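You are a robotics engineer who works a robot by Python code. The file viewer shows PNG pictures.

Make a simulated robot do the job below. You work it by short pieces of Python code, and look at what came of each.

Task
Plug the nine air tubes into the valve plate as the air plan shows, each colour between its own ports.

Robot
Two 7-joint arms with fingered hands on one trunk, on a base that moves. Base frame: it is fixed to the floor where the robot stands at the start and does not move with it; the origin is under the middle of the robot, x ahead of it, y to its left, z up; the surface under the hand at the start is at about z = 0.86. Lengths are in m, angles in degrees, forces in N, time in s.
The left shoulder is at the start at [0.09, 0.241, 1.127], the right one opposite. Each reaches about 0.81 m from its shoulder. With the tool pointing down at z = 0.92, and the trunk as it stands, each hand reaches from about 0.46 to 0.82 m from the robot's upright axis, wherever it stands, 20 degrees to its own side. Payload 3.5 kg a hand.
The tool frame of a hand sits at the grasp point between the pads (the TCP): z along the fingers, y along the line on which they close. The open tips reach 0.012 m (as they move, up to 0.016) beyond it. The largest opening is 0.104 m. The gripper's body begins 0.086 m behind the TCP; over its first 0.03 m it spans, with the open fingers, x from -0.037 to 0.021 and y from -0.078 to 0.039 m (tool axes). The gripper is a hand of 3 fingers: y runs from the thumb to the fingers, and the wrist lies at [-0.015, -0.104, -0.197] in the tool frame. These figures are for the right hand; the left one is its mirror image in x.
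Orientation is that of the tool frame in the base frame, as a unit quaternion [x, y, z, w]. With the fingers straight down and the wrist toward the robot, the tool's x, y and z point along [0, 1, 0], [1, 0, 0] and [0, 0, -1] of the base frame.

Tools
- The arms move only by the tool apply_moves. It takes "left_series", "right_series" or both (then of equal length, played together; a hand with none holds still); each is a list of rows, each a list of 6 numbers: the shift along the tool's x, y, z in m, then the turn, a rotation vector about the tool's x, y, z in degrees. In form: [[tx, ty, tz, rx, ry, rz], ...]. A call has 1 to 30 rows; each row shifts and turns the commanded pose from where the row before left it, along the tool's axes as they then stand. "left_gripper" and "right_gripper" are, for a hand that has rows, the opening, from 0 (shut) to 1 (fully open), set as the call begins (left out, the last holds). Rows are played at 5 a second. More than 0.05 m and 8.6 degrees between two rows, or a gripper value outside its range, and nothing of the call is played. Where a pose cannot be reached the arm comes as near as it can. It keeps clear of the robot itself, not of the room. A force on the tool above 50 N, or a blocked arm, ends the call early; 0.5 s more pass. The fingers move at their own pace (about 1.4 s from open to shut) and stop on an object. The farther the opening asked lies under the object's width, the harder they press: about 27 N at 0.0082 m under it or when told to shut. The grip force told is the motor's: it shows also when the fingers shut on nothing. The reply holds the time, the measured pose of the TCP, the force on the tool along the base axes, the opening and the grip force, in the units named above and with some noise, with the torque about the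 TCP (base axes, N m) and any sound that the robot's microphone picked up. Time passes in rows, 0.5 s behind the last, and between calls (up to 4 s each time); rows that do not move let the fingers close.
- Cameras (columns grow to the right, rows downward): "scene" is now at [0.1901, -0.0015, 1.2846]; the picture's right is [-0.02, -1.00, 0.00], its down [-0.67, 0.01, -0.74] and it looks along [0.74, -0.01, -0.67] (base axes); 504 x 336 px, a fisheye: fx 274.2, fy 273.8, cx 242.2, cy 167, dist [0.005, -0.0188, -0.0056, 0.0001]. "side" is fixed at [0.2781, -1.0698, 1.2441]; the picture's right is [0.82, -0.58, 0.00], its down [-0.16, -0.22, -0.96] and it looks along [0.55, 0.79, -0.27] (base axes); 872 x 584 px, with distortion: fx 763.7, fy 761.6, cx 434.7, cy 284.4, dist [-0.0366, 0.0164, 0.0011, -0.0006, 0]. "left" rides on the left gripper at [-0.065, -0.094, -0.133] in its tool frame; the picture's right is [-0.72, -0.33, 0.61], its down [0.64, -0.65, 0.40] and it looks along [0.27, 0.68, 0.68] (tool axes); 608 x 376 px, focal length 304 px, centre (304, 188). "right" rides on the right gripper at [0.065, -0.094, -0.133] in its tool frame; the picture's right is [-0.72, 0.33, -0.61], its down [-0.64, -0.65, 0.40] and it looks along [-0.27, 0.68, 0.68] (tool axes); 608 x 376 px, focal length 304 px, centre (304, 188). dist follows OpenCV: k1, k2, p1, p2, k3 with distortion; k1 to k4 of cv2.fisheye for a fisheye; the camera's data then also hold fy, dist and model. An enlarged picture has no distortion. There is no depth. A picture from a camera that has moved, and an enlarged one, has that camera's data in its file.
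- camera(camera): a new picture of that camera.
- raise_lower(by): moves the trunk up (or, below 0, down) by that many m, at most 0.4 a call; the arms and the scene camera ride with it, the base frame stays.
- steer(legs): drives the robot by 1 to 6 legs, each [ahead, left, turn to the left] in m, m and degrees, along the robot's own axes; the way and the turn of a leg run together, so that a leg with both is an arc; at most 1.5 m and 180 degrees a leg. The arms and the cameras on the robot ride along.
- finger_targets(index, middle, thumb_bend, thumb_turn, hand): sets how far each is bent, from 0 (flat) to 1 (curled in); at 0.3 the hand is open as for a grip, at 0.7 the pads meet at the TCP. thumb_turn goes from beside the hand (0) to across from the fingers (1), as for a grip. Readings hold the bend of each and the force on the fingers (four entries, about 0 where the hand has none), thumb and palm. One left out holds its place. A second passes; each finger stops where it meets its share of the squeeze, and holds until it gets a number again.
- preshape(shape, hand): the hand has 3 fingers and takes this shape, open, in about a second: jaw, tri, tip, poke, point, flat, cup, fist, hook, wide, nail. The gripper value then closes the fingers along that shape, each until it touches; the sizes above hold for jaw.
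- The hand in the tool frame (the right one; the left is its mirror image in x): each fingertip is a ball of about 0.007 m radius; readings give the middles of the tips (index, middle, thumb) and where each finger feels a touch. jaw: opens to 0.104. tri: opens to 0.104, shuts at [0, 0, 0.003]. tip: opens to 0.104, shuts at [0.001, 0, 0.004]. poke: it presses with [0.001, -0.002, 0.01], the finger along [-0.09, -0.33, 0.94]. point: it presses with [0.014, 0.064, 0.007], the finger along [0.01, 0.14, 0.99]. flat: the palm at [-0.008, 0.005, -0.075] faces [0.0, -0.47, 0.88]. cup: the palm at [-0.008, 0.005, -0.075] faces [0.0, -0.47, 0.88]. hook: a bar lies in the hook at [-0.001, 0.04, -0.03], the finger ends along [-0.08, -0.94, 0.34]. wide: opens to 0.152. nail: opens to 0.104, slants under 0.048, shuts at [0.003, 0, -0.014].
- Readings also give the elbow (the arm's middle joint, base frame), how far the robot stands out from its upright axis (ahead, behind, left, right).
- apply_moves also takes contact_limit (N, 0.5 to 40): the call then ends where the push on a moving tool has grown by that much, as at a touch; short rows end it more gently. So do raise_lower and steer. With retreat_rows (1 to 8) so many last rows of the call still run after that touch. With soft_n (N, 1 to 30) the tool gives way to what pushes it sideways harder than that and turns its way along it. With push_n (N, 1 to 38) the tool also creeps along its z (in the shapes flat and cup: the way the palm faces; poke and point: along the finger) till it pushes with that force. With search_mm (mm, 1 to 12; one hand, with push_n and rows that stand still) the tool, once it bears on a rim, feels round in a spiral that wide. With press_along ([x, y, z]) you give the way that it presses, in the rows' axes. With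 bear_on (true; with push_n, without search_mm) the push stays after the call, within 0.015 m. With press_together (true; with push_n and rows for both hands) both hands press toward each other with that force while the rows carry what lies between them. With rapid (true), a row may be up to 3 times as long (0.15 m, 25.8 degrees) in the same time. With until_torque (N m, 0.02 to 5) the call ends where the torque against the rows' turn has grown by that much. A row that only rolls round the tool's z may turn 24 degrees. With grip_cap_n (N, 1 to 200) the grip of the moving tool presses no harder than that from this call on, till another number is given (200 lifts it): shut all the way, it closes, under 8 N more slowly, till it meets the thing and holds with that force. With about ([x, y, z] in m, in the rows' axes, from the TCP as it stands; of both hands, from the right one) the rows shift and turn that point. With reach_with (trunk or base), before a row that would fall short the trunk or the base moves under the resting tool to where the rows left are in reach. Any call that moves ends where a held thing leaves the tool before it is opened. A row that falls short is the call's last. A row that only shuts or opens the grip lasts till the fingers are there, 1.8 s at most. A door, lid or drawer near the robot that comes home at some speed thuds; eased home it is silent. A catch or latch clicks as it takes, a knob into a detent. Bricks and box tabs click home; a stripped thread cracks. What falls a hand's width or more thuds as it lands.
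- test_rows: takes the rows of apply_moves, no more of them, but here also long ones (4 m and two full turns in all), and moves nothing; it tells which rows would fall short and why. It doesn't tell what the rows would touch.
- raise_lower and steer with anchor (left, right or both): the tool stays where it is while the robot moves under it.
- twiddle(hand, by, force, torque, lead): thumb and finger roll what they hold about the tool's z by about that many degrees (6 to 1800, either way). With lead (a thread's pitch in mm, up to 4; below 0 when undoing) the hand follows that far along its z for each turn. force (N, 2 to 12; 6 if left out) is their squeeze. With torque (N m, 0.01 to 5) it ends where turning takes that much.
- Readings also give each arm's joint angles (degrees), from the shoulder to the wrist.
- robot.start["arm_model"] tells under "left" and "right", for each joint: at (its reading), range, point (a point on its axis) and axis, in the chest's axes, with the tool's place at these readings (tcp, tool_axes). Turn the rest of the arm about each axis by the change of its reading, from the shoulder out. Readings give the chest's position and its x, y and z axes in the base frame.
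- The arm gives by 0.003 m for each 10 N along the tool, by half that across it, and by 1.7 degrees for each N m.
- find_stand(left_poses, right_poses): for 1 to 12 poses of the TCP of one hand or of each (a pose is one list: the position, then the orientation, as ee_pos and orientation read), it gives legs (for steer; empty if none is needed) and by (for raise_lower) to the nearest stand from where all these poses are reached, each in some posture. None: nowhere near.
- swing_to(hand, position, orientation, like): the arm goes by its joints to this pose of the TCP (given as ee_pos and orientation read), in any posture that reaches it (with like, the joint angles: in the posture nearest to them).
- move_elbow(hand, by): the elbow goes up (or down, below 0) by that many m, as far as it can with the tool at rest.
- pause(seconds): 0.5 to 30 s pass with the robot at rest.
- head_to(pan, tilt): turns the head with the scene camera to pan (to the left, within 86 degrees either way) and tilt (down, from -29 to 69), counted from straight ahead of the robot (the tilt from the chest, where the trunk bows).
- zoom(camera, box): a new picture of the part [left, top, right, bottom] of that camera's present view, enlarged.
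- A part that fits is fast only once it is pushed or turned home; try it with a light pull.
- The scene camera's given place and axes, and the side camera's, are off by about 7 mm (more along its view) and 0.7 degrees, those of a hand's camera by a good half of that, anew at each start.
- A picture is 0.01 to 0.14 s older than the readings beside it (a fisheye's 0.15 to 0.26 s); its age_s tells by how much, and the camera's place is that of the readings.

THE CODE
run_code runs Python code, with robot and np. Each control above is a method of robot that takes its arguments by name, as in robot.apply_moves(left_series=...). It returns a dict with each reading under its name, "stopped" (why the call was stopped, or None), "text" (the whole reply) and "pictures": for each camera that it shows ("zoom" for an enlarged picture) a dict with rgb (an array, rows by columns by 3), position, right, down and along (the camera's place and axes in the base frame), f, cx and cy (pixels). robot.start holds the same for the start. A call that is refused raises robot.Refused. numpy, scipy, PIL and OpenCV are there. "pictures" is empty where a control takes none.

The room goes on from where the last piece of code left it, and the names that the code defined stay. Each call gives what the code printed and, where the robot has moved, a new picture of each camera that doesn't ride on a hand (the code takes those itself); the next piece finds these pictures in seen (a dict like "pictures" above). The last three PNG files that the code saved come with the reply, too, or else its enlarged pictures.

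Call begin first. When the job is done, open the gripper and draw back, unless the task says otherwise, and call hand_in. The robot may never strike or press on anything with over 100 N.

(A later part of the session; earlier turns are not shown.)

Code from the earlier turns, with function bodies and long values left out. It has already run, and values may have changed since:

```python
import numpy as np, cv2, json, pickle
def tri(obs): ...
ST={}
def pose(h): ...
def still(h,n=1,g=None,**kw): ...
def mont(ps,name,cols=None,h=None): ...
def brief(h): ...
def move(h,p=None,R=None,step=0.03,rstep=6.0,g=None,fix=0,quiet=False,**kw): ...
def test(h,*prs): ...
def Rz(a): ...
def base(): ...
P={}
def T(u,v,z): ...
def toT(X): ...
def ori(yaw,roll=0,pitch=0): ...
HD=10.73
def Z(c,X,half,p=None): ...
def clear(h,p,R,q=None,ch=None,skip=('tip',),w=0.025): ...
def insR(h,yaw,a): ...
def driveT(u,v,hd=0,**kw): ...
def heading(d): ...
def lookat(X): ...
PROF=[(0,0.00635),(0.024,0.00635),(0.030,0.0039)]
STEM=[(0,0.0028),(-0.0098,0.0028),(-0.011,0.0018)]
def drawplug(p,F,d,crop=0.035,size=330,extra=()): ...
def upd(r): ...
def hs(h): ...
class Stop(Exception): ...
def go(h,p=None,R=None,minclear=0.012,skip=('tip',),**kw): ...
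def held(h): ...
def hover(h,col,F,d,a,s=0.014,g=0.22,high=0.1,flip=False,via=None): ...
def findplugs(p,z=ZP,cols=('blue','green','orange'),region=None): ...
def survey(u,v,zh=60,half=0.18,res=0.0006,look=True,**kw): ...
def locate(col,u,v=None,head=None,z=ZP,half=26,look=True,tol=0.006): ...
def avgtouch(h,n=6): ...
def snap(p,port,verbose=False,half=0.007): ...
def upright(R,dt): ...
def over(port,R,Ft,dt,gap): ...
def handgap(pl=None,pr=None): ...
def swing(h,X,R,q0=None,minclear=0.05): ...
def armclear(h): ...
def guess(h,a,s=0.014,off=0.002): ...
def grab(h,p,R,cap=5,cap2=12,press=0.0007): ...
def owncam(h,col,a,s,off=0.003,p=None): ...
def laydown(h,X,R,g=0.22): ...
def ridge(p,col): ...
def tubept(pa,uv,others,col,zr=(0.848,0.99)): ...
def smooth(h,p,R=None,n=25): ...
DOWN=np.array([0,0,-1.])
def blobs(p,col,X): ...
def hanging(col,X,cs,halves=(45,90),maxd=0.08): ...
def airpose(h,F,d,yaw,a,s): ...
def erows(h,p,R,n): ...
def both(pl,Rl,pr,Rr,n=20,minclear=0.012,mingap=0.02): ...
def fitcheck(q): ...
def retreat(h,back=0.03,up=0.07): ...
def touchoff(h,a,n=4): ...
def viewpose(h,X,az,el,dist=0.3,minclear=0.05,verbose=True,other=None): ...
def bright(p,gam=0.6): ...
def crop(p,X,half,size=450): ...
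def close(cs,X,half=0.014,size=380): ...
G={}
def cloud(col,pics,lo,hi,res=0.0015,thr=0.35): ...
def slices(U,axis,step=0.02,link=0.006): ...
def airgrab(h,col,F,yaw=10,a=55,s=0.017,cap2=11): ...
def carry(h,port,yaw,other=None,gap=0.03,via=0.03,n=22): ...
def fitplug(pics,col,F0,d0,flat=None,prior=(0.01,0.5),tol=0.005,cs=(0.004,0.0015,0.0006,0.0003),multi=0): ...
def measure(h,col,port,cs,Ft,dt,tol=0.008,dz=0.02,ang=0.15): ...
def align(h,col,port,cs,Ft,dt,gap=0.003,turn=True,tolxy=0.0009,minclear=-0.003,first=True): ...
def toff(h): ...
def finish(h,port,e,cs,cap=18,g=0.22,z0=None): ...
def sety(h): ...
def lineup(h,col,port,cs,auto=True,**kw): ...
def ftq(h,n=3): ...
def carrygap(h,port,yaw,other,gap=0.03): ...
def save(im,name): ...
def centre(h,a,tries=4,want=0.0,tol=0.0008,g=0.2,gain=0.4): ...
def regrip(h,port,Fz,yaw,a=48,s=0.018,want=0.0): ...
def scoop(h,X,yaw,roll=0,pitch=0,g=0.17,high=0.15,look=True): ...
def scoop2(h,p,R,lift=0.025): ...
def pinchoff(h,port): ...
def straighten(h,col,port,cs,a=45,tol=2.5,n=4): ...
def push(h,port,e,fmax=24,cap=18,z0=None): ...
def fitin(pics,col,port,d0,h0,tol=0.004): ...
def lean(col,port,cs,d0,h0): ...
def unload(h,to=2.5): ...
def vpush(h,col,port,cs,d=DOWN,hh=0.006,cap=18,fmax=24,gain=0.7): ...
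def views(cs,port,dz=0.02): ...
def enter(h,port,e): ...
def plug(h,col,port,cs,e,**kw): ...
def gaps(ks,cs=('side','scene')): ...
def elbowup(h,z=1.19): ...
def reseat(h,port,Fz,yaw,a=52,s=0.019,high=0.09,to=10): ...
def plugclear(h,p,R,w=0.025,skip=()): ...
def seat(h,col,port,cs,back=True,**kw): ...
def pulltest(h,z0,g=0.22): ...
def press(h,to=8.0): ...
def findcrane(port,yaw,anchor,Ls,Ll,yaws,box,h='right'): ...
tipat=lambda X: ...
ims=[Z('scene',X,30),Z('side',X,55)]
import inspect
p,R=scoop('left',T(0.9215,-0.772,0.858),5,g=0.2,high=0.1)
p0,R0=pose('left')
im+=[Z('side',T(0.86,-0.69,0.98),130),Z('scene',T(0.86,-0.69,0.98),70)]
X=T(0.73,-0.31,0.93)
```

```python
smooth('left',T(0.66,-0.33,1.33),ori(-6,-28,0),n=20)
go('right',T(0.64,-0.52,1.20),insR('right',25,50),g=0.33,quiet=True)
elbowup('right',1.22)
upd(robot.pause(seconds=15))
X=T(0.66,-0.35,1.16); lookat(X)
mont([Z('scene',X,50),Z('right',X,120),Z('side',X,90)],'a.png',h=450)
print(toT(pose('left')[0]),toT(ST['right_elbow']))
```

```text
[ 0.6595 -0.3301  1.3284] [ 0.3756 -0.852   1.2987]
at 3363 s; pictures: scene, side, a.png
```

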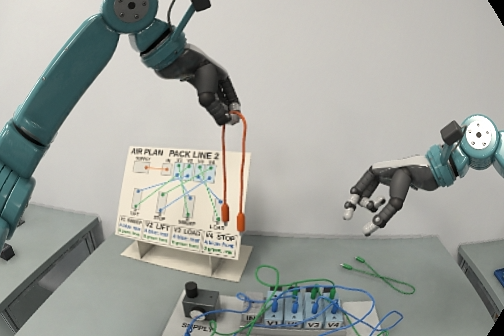

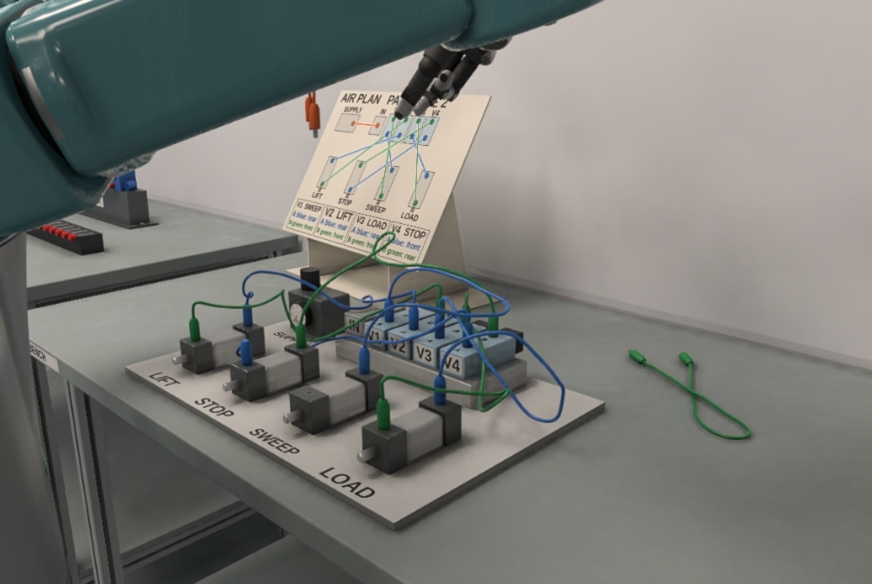

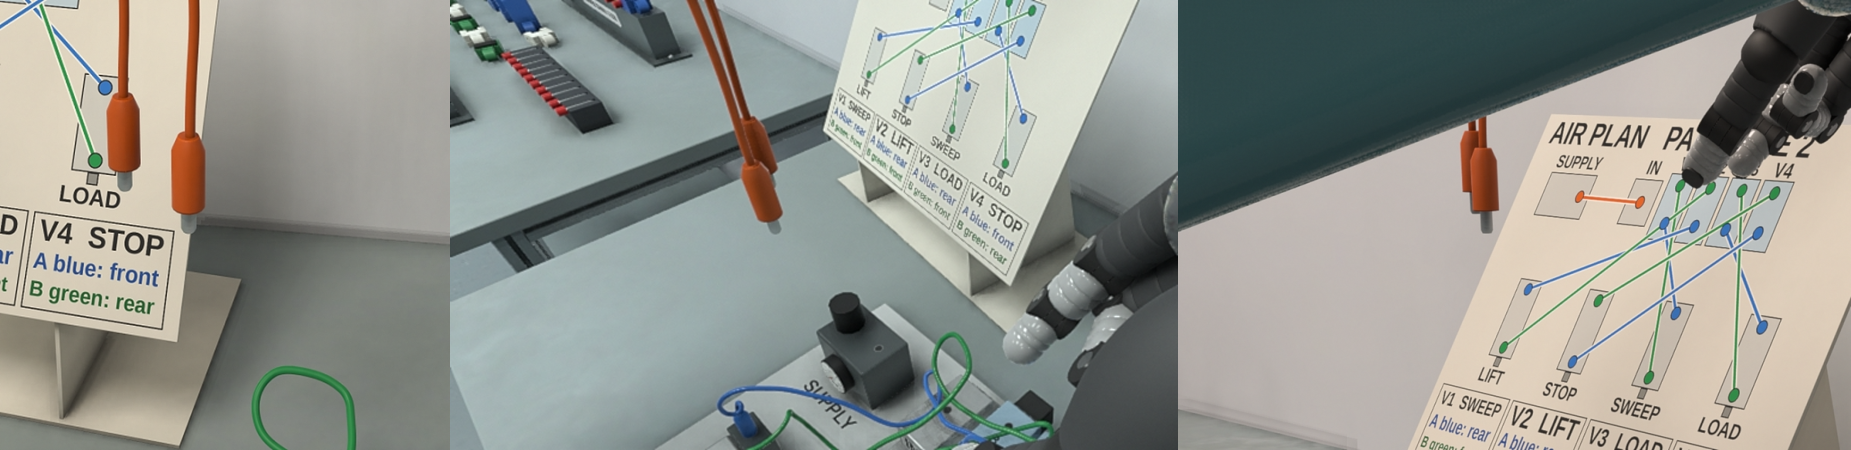

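```python
go('right',T(0.645,-0.45,1.18),insR('right',25,50),g=0.33,quiet=True)
X=T(0.665,-0.358,1.152)
F,d,ims,q=hanging('orange',X,['scene','right'],maxd=0.02)
mont(ims+[Z('right',X,90)],'a.png',h=380)
```

```text
Traceback (most recent call last):
  File "code239", line 3, in <module>
    F,d,ims,q=hanging('orange',X,['scene','right'],maxd=0.02)
              ~~~~~~~^^^^^^^^^^^^^^^^^^^^^^^^^^^^^^^^^^^^^^^^
Stop: no hanging plug found
at 3366 s; pictures: scene, side, a.png
```

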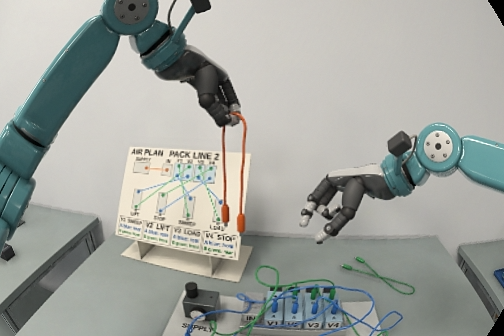

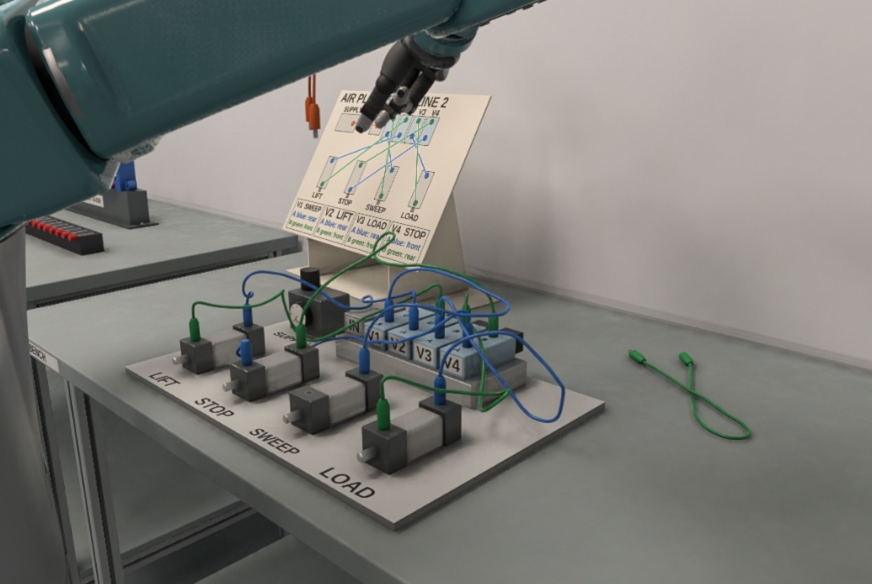

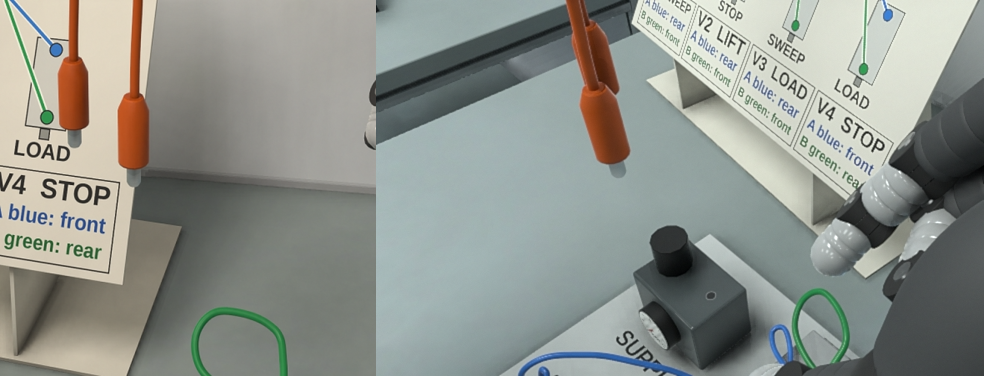

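```python
pics=[Z('scene',X,45),Z('right',X,90)]
k=pics[0]['rgb'].shape[0]/376
print(pics[0]['rgb'].shape,pics[1]['rgb'].shape)
k1=pics[1]['rgb'].shape[0]/376
Y,e=tri([(pics[0],np.array([133,132])*k),(pics[1],np.array([227,127])*k1)]); print(toT(Y),e)
pics=[Z('scene',Y,25),Z('right',Y,50)]
F,d,q=fitplug(pics,'orange',Y+DOWN*0.015,DOWN,prior=(0.01,0.15),tol=0.008,multi=3); print(toT(F),toT(d),q)
mont([drawplug(p,F,d,size=450) for p in pics],'a.png'); print(PROF,STEM)
```

```text
(504, 504, 3) (376, 608, 3)
[ 0.6504 -0.3382  1.18  ] [0.0003, 0.0003]
[ 0.6509 -0.3384  1.1666] [-0.0085 -0.0057 -0.9999] [(260, 0.97), (260, 0.65)]
[(0, 0.00635), (0.024, 0.00635), (0.03, 0.0039)] [(0, 0.0028), (-0.0098, 0.0028), (-0.011, 0.0018)]
at 3369 s; pictures: a.png
```

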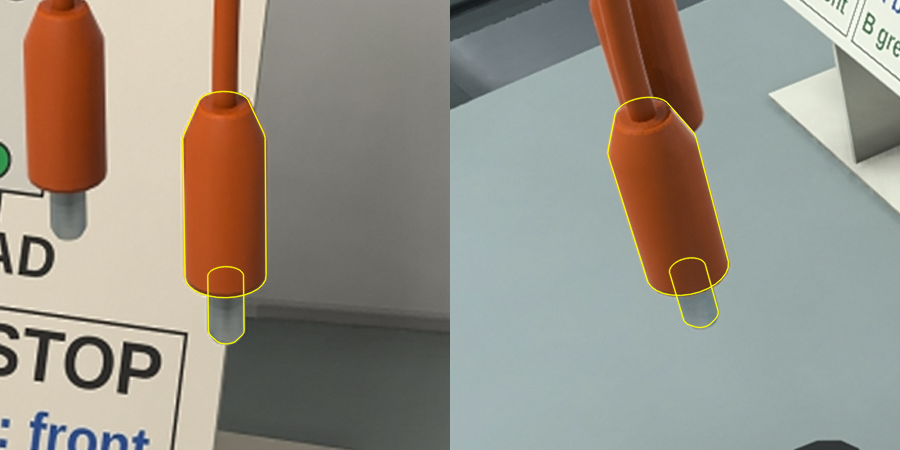

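```python
ims=airgrab('right','orange',F,yaw=8,a=50,g=0.29); sety('right')
mont(ims+[Z('scene',F+[0,0,0.05],60)],'a.png',h=380)
```

```text
air off -1.8 [(260, 0.76)]
air off 0.9 [(260, 0.8)]
air off 0.4 [(260, 0.76)]
touch off 0.8; t=3387.2 w=0.0026 ff=7.9 F=[0.05, 0.15, 0.22] ffs=[9.2, 0.1, 9.1] tips=[0.0005, 0.0085, 0.0053],[0.0009, -0.014, 0.0042] touch=[[0.0007, 0.0036, 0.0041], None, [0.0012, -0.0094, 0.0042]]
at 3388 s; pictures: scene, side, a.png
```

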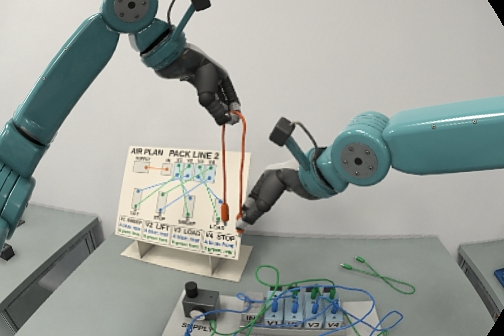

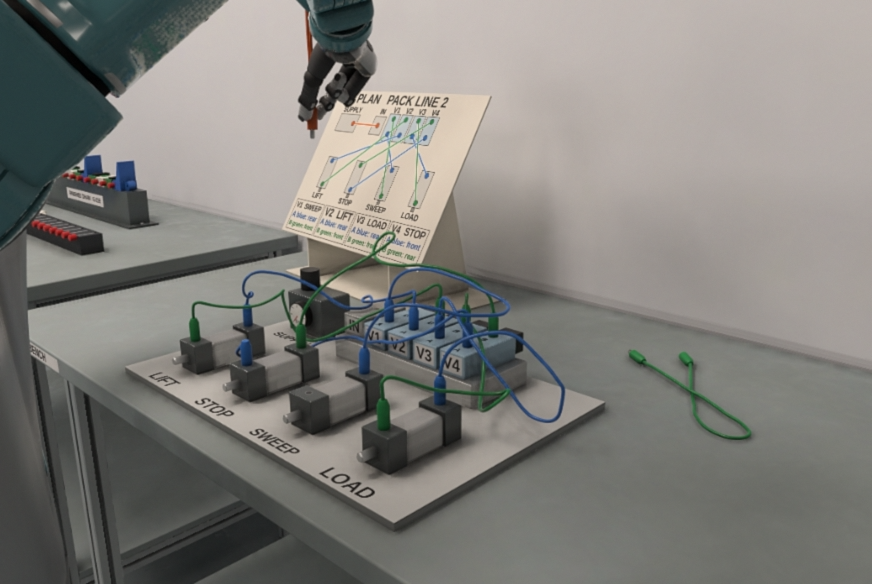

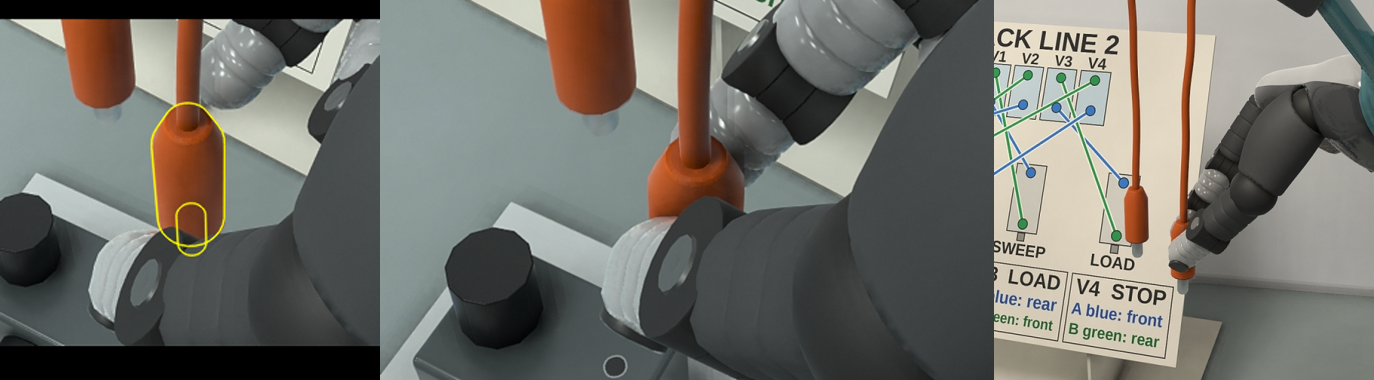

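```python
def ringpt(p,R): return p+R@np.array([-0.003,0,-0.024])
pl,Rl=pose('left'); pr,Rr=pose('right'); Ft,dt=G['right']
print('long leg now',np.linalg.norm(ringpt(pl,Rl)-(pr+Rr@(Ft-dt*0.03))))
for L in (0.15,0.13,0.115,0.10):
    for o in ((5,-25,0),(0,-40,0),(0,-50,0)):
        Rl2=ori(*o); pl2=T(0.76,-0.28,1.17); Fs=ringpt(pl2,Rl2)+[0,0,-L-0.03]+T(0,0.012,0)-T(0,0,0)
        p2,R2,nv=airpose('right',Fs,DOWN,15,50,0.017)
        print(L,o,handgap((pl2,Rl2),(p2,R2)))
for yaw in (10,25,40):
    R=Rz(yaw-heading(Rr[:,1]))@upright(Rr,dt); p=over('IN',R,Ft,dt,0.003)
    print(yaw,test('right',(p+[0,0,0.1],R),(p,R)).split('\n')[0][:60],clear('right',p,R,skip=('tip',)),plugclear('right',p,R) if 0 else '')
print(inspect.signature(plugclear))
for o in [(T(0.775,-0.29,1.12),ori(-10,-35,0)),(T(0.76,-0.28,1.11),ori(-10,-40,0))]:
    print(carrygap('right','IN',25,o,-0.011),test('left',o).split('\n')[0][:60],clear('left',*o))
```

```text
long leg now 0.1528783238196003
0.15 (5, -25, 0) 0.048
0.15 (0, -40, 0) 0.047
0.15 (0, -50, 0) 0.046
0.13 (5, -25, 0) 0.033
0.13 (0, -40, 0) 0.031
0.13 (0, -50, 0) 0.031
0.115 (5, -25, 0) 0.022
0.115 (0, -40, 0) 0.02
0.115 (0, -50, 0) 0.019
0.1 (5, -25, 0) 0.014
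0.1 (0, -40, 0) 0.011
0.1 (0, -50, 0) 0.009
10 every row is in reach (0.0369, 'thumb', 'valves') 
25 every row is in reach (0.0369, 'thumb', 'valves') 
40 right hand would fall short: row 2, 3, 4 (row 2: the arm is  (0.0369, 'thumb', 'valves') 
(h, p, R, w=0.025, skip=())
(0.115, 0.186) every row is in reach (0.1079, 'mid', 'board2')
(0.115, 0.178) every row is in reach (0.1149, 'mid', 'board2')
at 3390 s; pictures: scene, side
```

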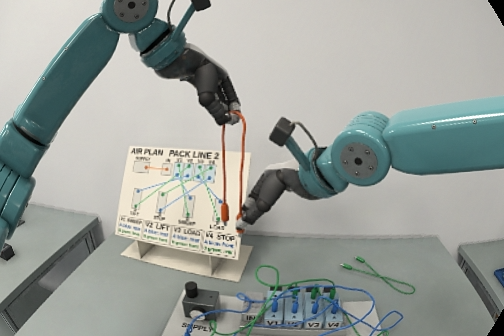

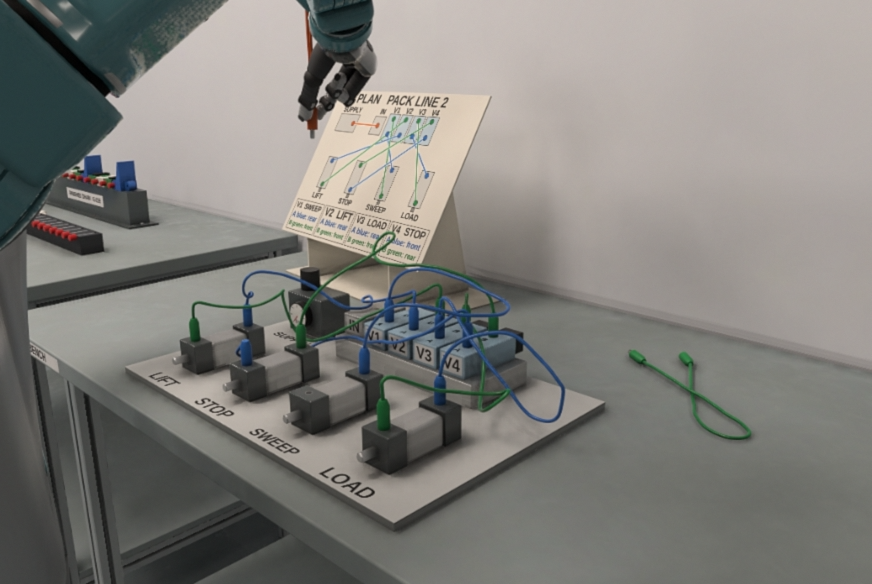

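```python
pr,Rr=pose('right')
r=move('right',pr+[0,0,-0.025],Rr,step=0.003,quiet=True); still('right',3); print(hs('right'))
Ft,dt=G['right']; R=Rz(22-heading(Rr[:,1]))@upright(Rr,dt)
dlt=T(0.045,0.02,0)-T(0,0,0)
p=over('IN',R,Ft,dt,0.14)+dlt
pl=T(0.785,-0.305,1.225); Rl=ori(-10,-35,0)
print(np.linalg.norm(ringpt(pl,Rl)-(p+R@(Ft-dt*0.03))),clear('left',pl,Rl),clear('right',p,R))
print(both(pl,Rl,p,R,n=28))
upd(robot.pause(seconds=3)); lookat(P['IN']+[0,0,0.06]); print(hs('right'))
X=P['IN']+[0,0,0.08]
mont([Z('scene',X,55),Z('side',X,110),Z('right',P['IN'],70),Z('left',P['IN'],70)],'a.png',cols=2,h=450)
```

```text
t=3394.9 w=0.0019 ff=7.9 F=[0.13, 0.26, 3.36] ffs=[9.3, 0.1, 9.2] tips=[0.0011, 0.0087, 0.0054],[0.0001, -0.0135, 0.003] touch=[[0.0008, 0.0046, 0.0049], None, [0.0005, -0.0082, 0.004]]
0.15019543237398156 (0.1529, 'mid', 'board4') (0.095, 'mid', 'board2')
0.06303251760617451
t=3405.2 w=0.0019 ff=7.3 F=[0.2, 0.8, 0.5] ffs=[9.0, 0.0, 9.1] tips=[0.0011, 0.0087, 0.0054],[-0.0002, -0.0133, 0.003] touch=[[0.0016, 0.0036, 0.0057], None, [0.0005, -0.0074, 0.0038]]
at 3406 s; pictures: scene, side, a.png
```

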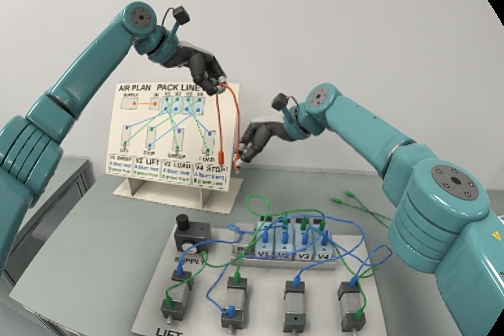

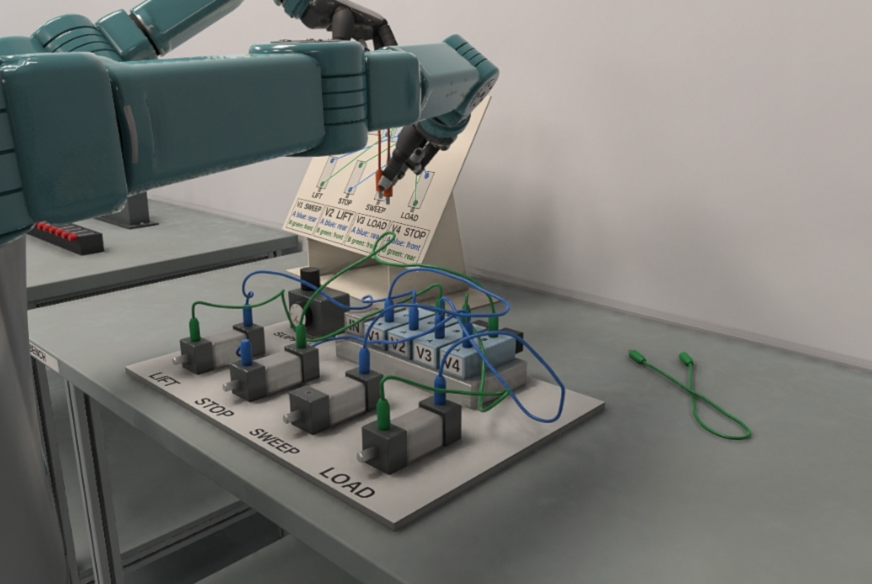

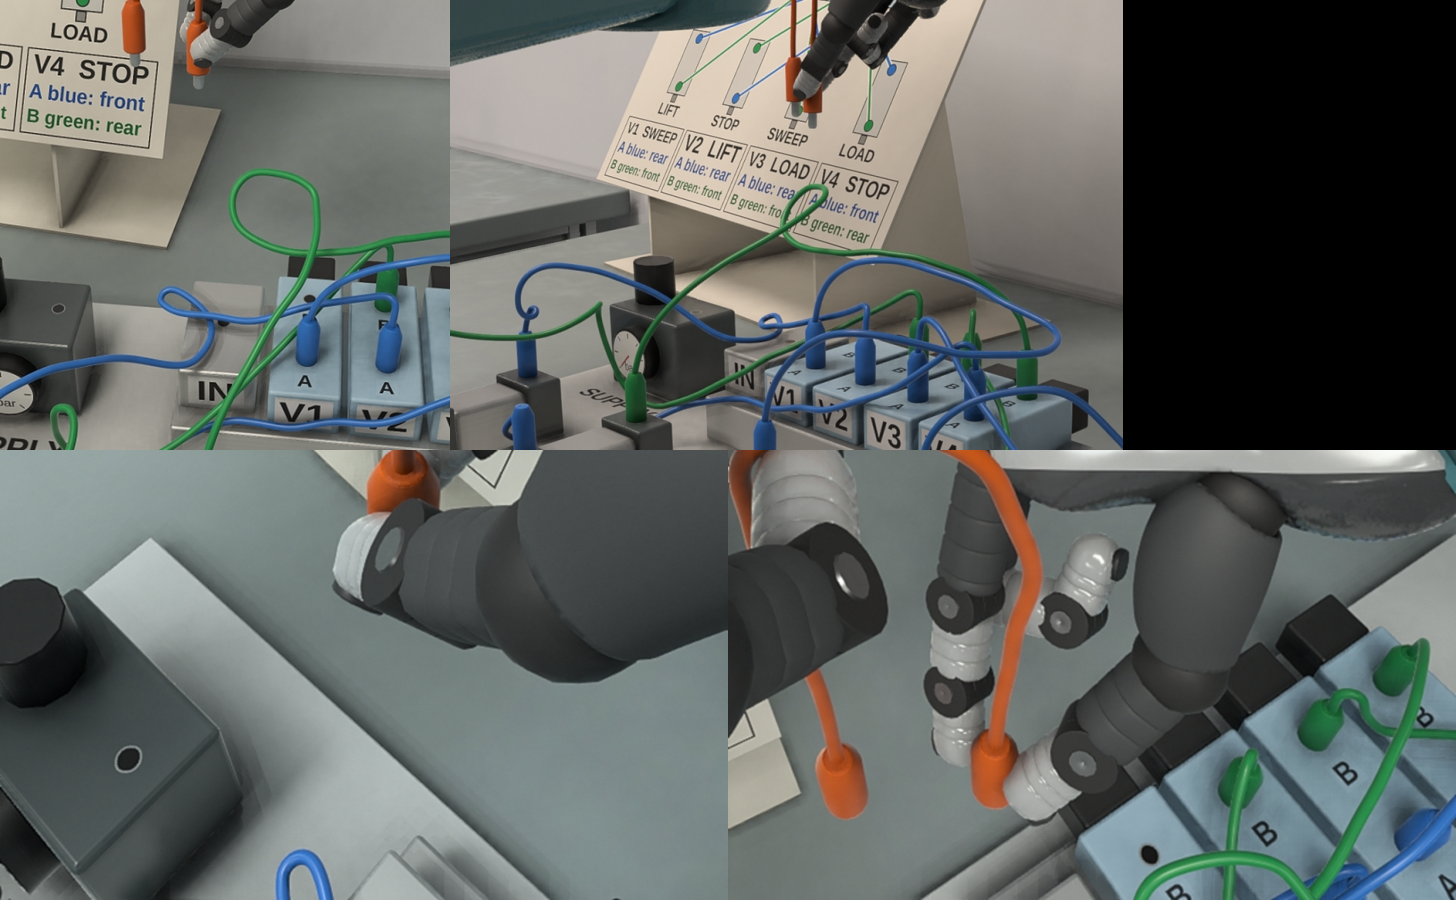

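```python
for dl,gap in (((0.045,0.02),0.012),((0.02,0.01),0.008),((0,0),0.003),((0,0),-0.011)):
    p=over('IN',R,Ft,dt,gap)+T(*dl,0)-T(0,0,0)
    o=(T(0.78,-0.308,1.06),Rl)
    print(dl,clear('right',p,R),plugclear('right',p,R),handgap(o,(p,R)),round(np.linalg.norm(ringpt(*o)-(p+R@(Ft-dt*0.03))),3))
p=over('IN',R,Ft,dt,0.012)+dlt
o=(T(0.785,-0.30,1.085),Rl); print(np.linalg.norm(ringpt(*o)-(p+R@(Ft-dt*0.03))),clear('left',*o))
print(both(*o,p,R,n=28)); still('right',4); print(hs('right'))
X=P['IN']+[0,0,0.04]
mont([Z('scene',X,40),Z('side',X,80),Z('right',P['IN'],90)],'a.png',h=450)
```

```text
(0.045, 0.02) (0.0427, 'fing', 'board0') (0.057, 'thumb', 'V1A') 0.043 0.114
(0.02, 0.01) (0.0419, 'thumb', 'valves') (0.0356, 'thumb', 'V1A') 0.046 0.125
(0, 0) (0.0369, 'thumb', 'valves') (0.0203, 'thumb', 'V1A') 0.059 0.139
(0, 0) (0.0229, 'thumb', 'valves') (0.0095, 'thumb', 'V1A') 0.065 0.151
0.1401960837252907 (0.0838, 'mid', 'board2')
Traceback (most recent call last):
  File "code244", line 7, in <module>
    print(both(*o,p,R,n=28)); still('right',4); print(hs('right'))
          ~~~~^^^^^^^^^^^^^
Stop: reach: right hand would fall short: row 13, 15, 20 (row 13: the arm is stretched; short by 0.009 m and 0.0 degrees; the last pose is in reach with the trunk moved by -0.15 m; with reach_with the robot looks for a place from which the rows are in reach)
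at 3406 s; pictures: scene, side
```

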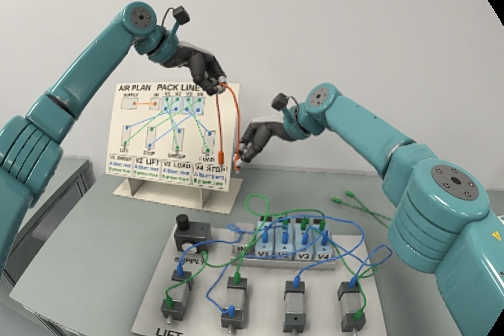

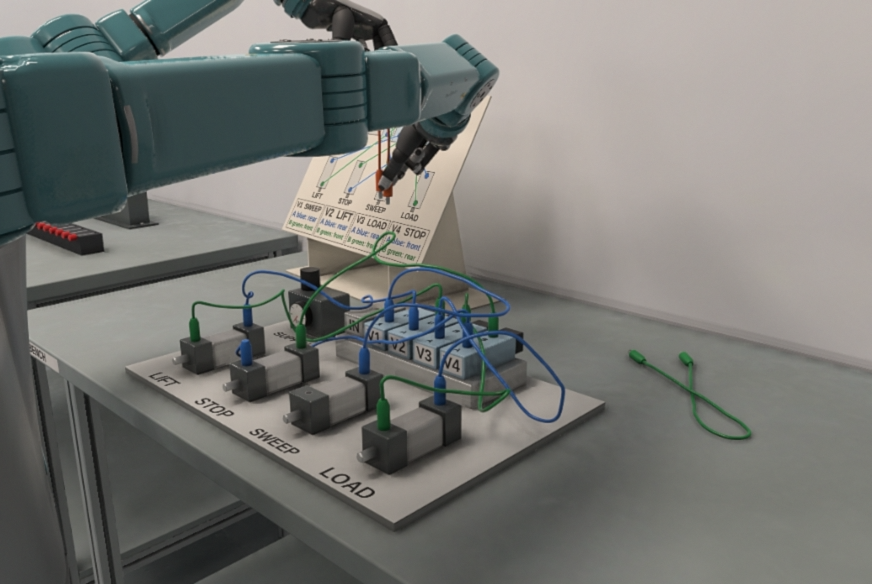

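```python
r=upd(robot.steer(legs=[[0.0,0.11,0]],anchor='both')); print(r['stopped']); b=base(); print(toT([b[0],b[1],0]),b[2]-HD)
print(hs('right'),toT(pose('left')[0]),toT(pose('right')[0]))
print(test('right',(p,R)).split('\n')[0][:100]); print(test('left',o).split('\n')[0][:100]); lookat(P['IN']+[0,0,0.06])
```

```text
None
[ 0.1094 -0.3068  0.    ] -0.9299999999999997
t=3409.1 w=0.0019 ff=7.6 F=[-0.4, 0.0, -0.4] ffs=[9.0, 0.0, 9.0] tips=[0.0011, 0.0087, 0.0054],[-0.0002, -0.0133, 0.003] touch=[[0.0005, 0.0041, 0.0051], None, [-0.0002, -0.0083, 0.0044]] [ 0.7868 -0.3071  1.2281] [ 0.7769 -0.3369  1.0897]
every row is in reach
every row is in reach
at 3411 s; pictures: scene, side
```

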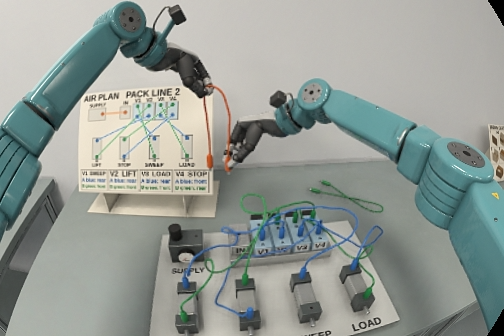

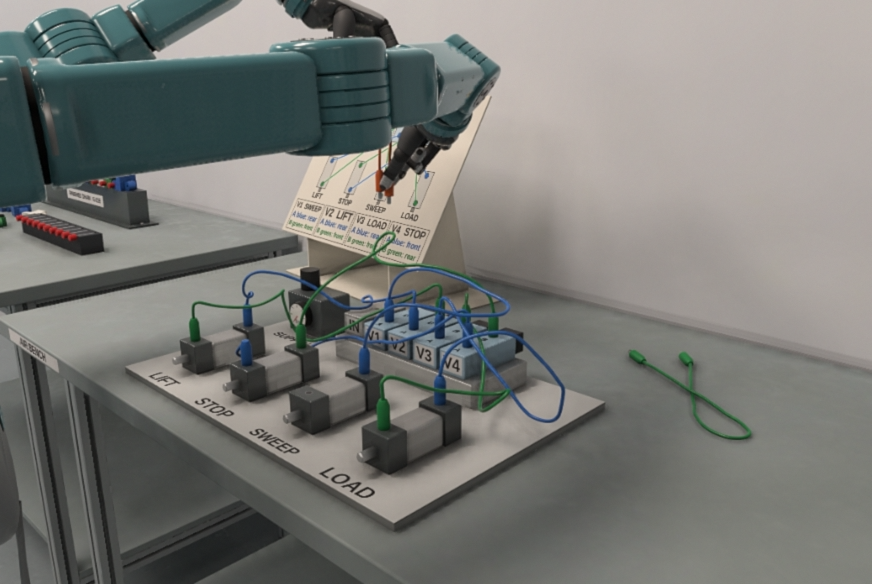

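```python
print(both(*o,p,R,n=28)); still('right',4); print(hs('right'),toT(ST['right_elbow']),armclear('right'))
X=P['IN']+[0,0,0.04]; lookat(X)
mont([Z('scene',X,40),Z('side',X,80),Z('right',P['IN'],90)],'a.png',h=450)
```

```text
0.05873668173517052
t=3417.4 w=0.0019 ff=8.2 F=[-0.17, 0.12, 0.04] ffs=[8.9, 0.0, 9.1] tips=[0.0011, 0.0087, 0.0054],[-0.0002, -0.0133, 0.003] touch=[[0.001, 0.004, 0.0054], None, [-0.0004, -0.0086, 0.0041]] [ 0.4687 -0.5791  1.1466] (0.1143, 'wrist', 'valves')
at 3418 s; pictures: scene, side, a.png
```

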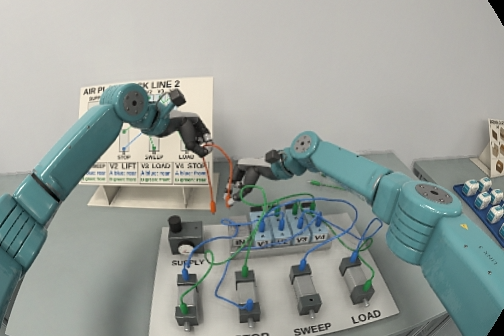

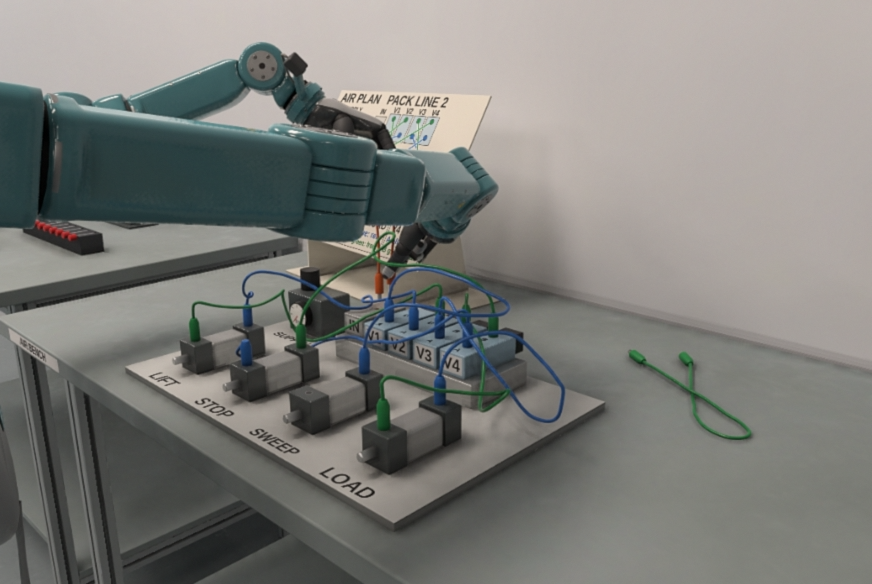

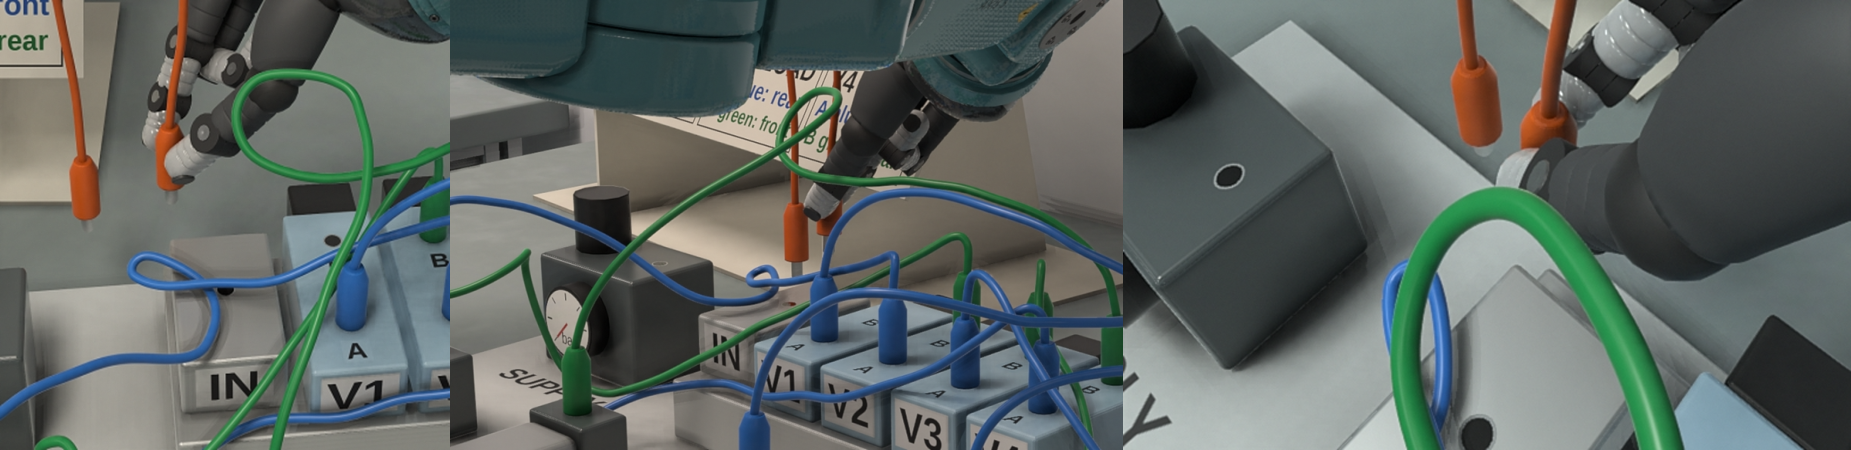

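```python
o=(T(0.775,-0.305,1.055),Rl)
p=over('IN',R,Ft,dt,0.008)
print(np.linalg.norm(ringpt(*o)-(p+R@(Ft-dt*0.03))),carrygap('right','IN',22,o,-0.011))
print(both(*o,p,R,n=16)); go('right',p,R,fix=1,quiet=True,minclear=0.005); still('right',4); print(hs('right'))
lookat(P['IN'])
X=P['IN']+[0,0,0.025]
mont([Z('scene',X,25),Z('side',X,50),Z('right',X,70),Z('left',X,70)],'a.png',cols=2,h=450)
```

```text
0.13055413891742587 (0.064, 0.123)
0.05470588503829704
t=3424.0 w=0.0027 ff=7.3 F=[0.12, -0.02, 0.22] ffs=[8.9, 0.0, 9.0] tips=[0.0028, 0.0086, 0.0043],[-0.0008, -0.014, 0.0025] touch=[[0.0017, 0.0041, 0.0049], None, [0.0013, -0.0083, 0.0043]]
at 3425 s; pictures: scene, side, a.png
```

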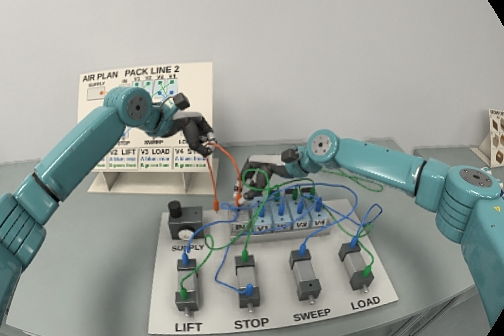

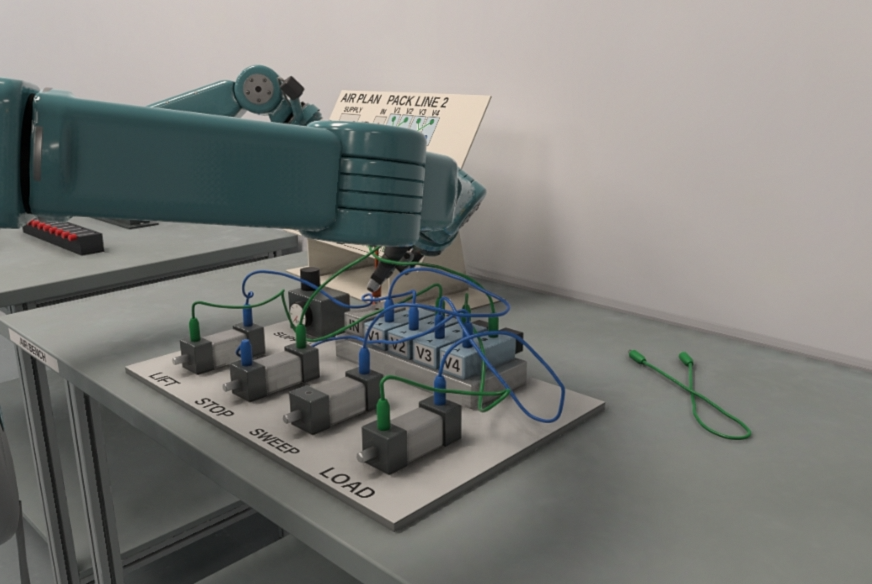

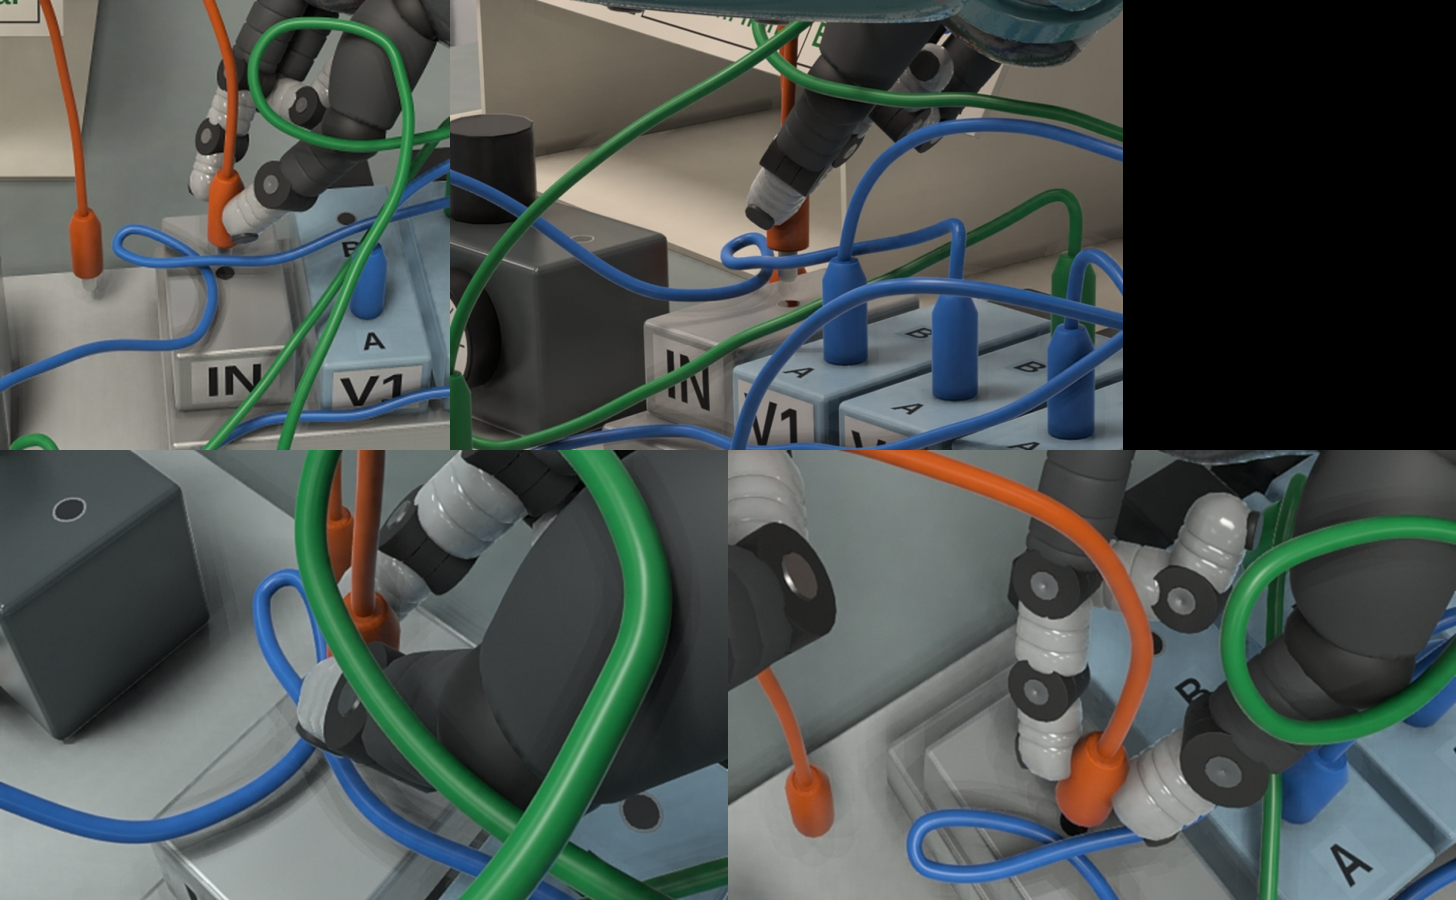

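```python
o=(T(0.752,-0.303,1.058),Rl); print(handgap(o,pose('right')),carrygap('right','IN',22,o,-0.011))
smooth('left',*o,n=12); upd(robot.pause(seconds=4))
cs=['side','scene','left']
lineup('right','orange','IN',cs,auto=False); print(toT(G['e'])*1000,hs('right'))
```

```text
0.058 (0.068, 0.12)
a=53 ytilt=0 s=18.9 off=-0.2 offy=-2.2 | tilt=2.5 tip [-0.1  0.6  7.5] [(171, 0.74), (213, 0.65), (175, 0.15)] [(2, [0.1, 0.0]), (2, [-0.3, 0.4]), (2, [-2.0, 1.2])]
a=52 ytilt=0 s=18.8 off=-0.1 offy=-1.8 | tilt=2.1 tip [ 0.9 -0.6  6.2] [(170, 0.61), (209, 0.13), (175, 0.64)] [(2, [0.1, 0.0]), (2, [-0.4, 0.5]), (2, [-0.2, 0.4])]
a=52 ytilt=0 s=17.8 off=-0.6 offy=-1.8 | tilt=2.5 tip [-0.   0.8  5.3] [(166, 0.51), (209, 0.64), (173, 0.65)] [(2, [0.1, 0.0]), (2, [-0.4, 0.5]), (1, [-0.1, 0.5])]
[ 0.0154 -0.7552 -5.3499] t=3433.4 w=0.0027 ff=7.5 F=[-0.35, -0.19, 0.25] ffs=[8.9, 0.1, 9.0] tips=[0.0028, 0.0086, 0.0043],[-0.0008, -0.014, 0.0025] touch=[[0.0011, 0.0033, 0.0045], None, [0.0, -0.0079, 0.0038]]
at 3433 s; pictures: scene, side, b.png
```

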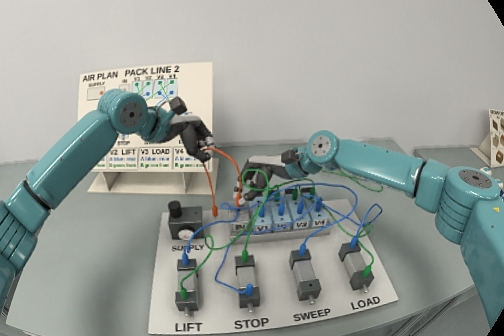

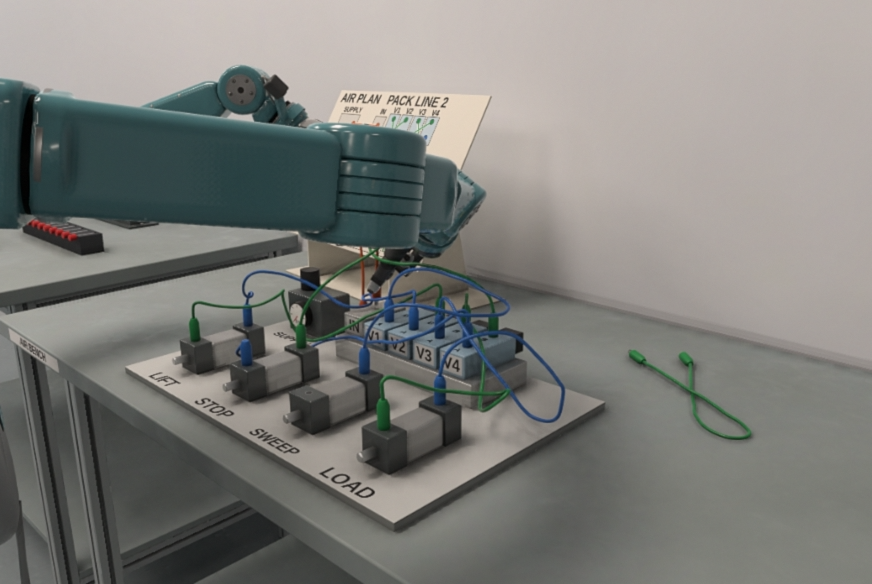

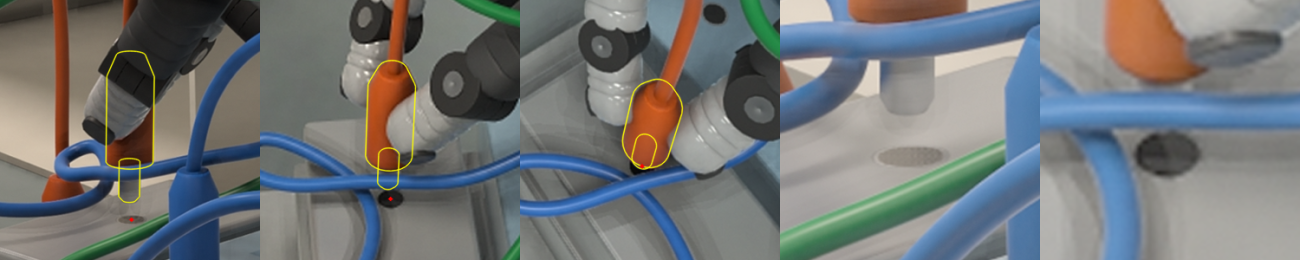

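```python
plug('right','orange','IN',cs,G['e'],back=False); print(hs('right'))
```

```text
enter [ 0.  -0.1  0. ] -0.4:-0.2(-0.1,0.1) -0.1:0.2(-0.2,0.1) 0.3:1.2(0.2,0.3) 1.5:2.6(-0.2,-0.2) 1.7:4.0(-0.6,-0.1)
vpush h11.3(1,4)>5.4(-0.7,-0.4)[0] h11.5(1,3)>7.3(-0.7,0.2)[-1] h11.4(-0,2)>9.5(-1.3,0.1)[1] h11.2(-1,1)>10.9(-1.0,0.1)[0] h11.4(-0,-0)>14.0(-1.2,0.4)[1] h11.2(-1,0)>15.3(-1.0,-0.0)[0] h11.6(-1,-0)>17.3(-1.0,0.1)[0] h7.3(-8,0)>15.6(0.1,0.3)[0] h11.2(1,-0)>16.9(-0.4,-0.4)[1] h7.4(-6,0)>13.6(-0.0,0.9)[1] h11.4(4,-0)>13.7(-0.6,0.3)[0] h10.7(3,0)>15.7(-0.8,0.7)[-1] h10.6(3,0)>17.8(-1.7,-0.5)[0] h11.3(2,-1)>19.6(-1.9,-0.0)[-1] h11.7(2,-0)>21.7(-2.1,0.1)[1] h11.9(2,-0)>23.2(-2.1,-0.5)[-0] h10.8(-3,-2)>23.1(-0.8,0.4)[-2] h11.4(-0,-0)>25.5(-1.4,0.3)[0] None True [0, 0.7, 0.56]
t=3477.8 w=0.0021 ff=18.2 F=[-1.39, 0.0, 25.51] ffs=[23.5, 0.0, 23.7] tips=[0.0013, 0.0073, 0.0051],[0.0026, -0.0143, 0.003] touch=[[0.001, 0.0034, 0.0052], None, [0.0025, -0.0089, 0.0037]]
Traceback (most recent call last):
  File "code249", line 1, in <module>
    plug('right','orange','IN',cs,G['e'],back=False); print(hs('right'))
    ~~~~^^^^^^^^^^^^^^^^^^^^^^^^^^^^^^^^^^^^^^^^^^^^
Stop: no snap
at 3478 s; pictures: scene, side, a.png
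```

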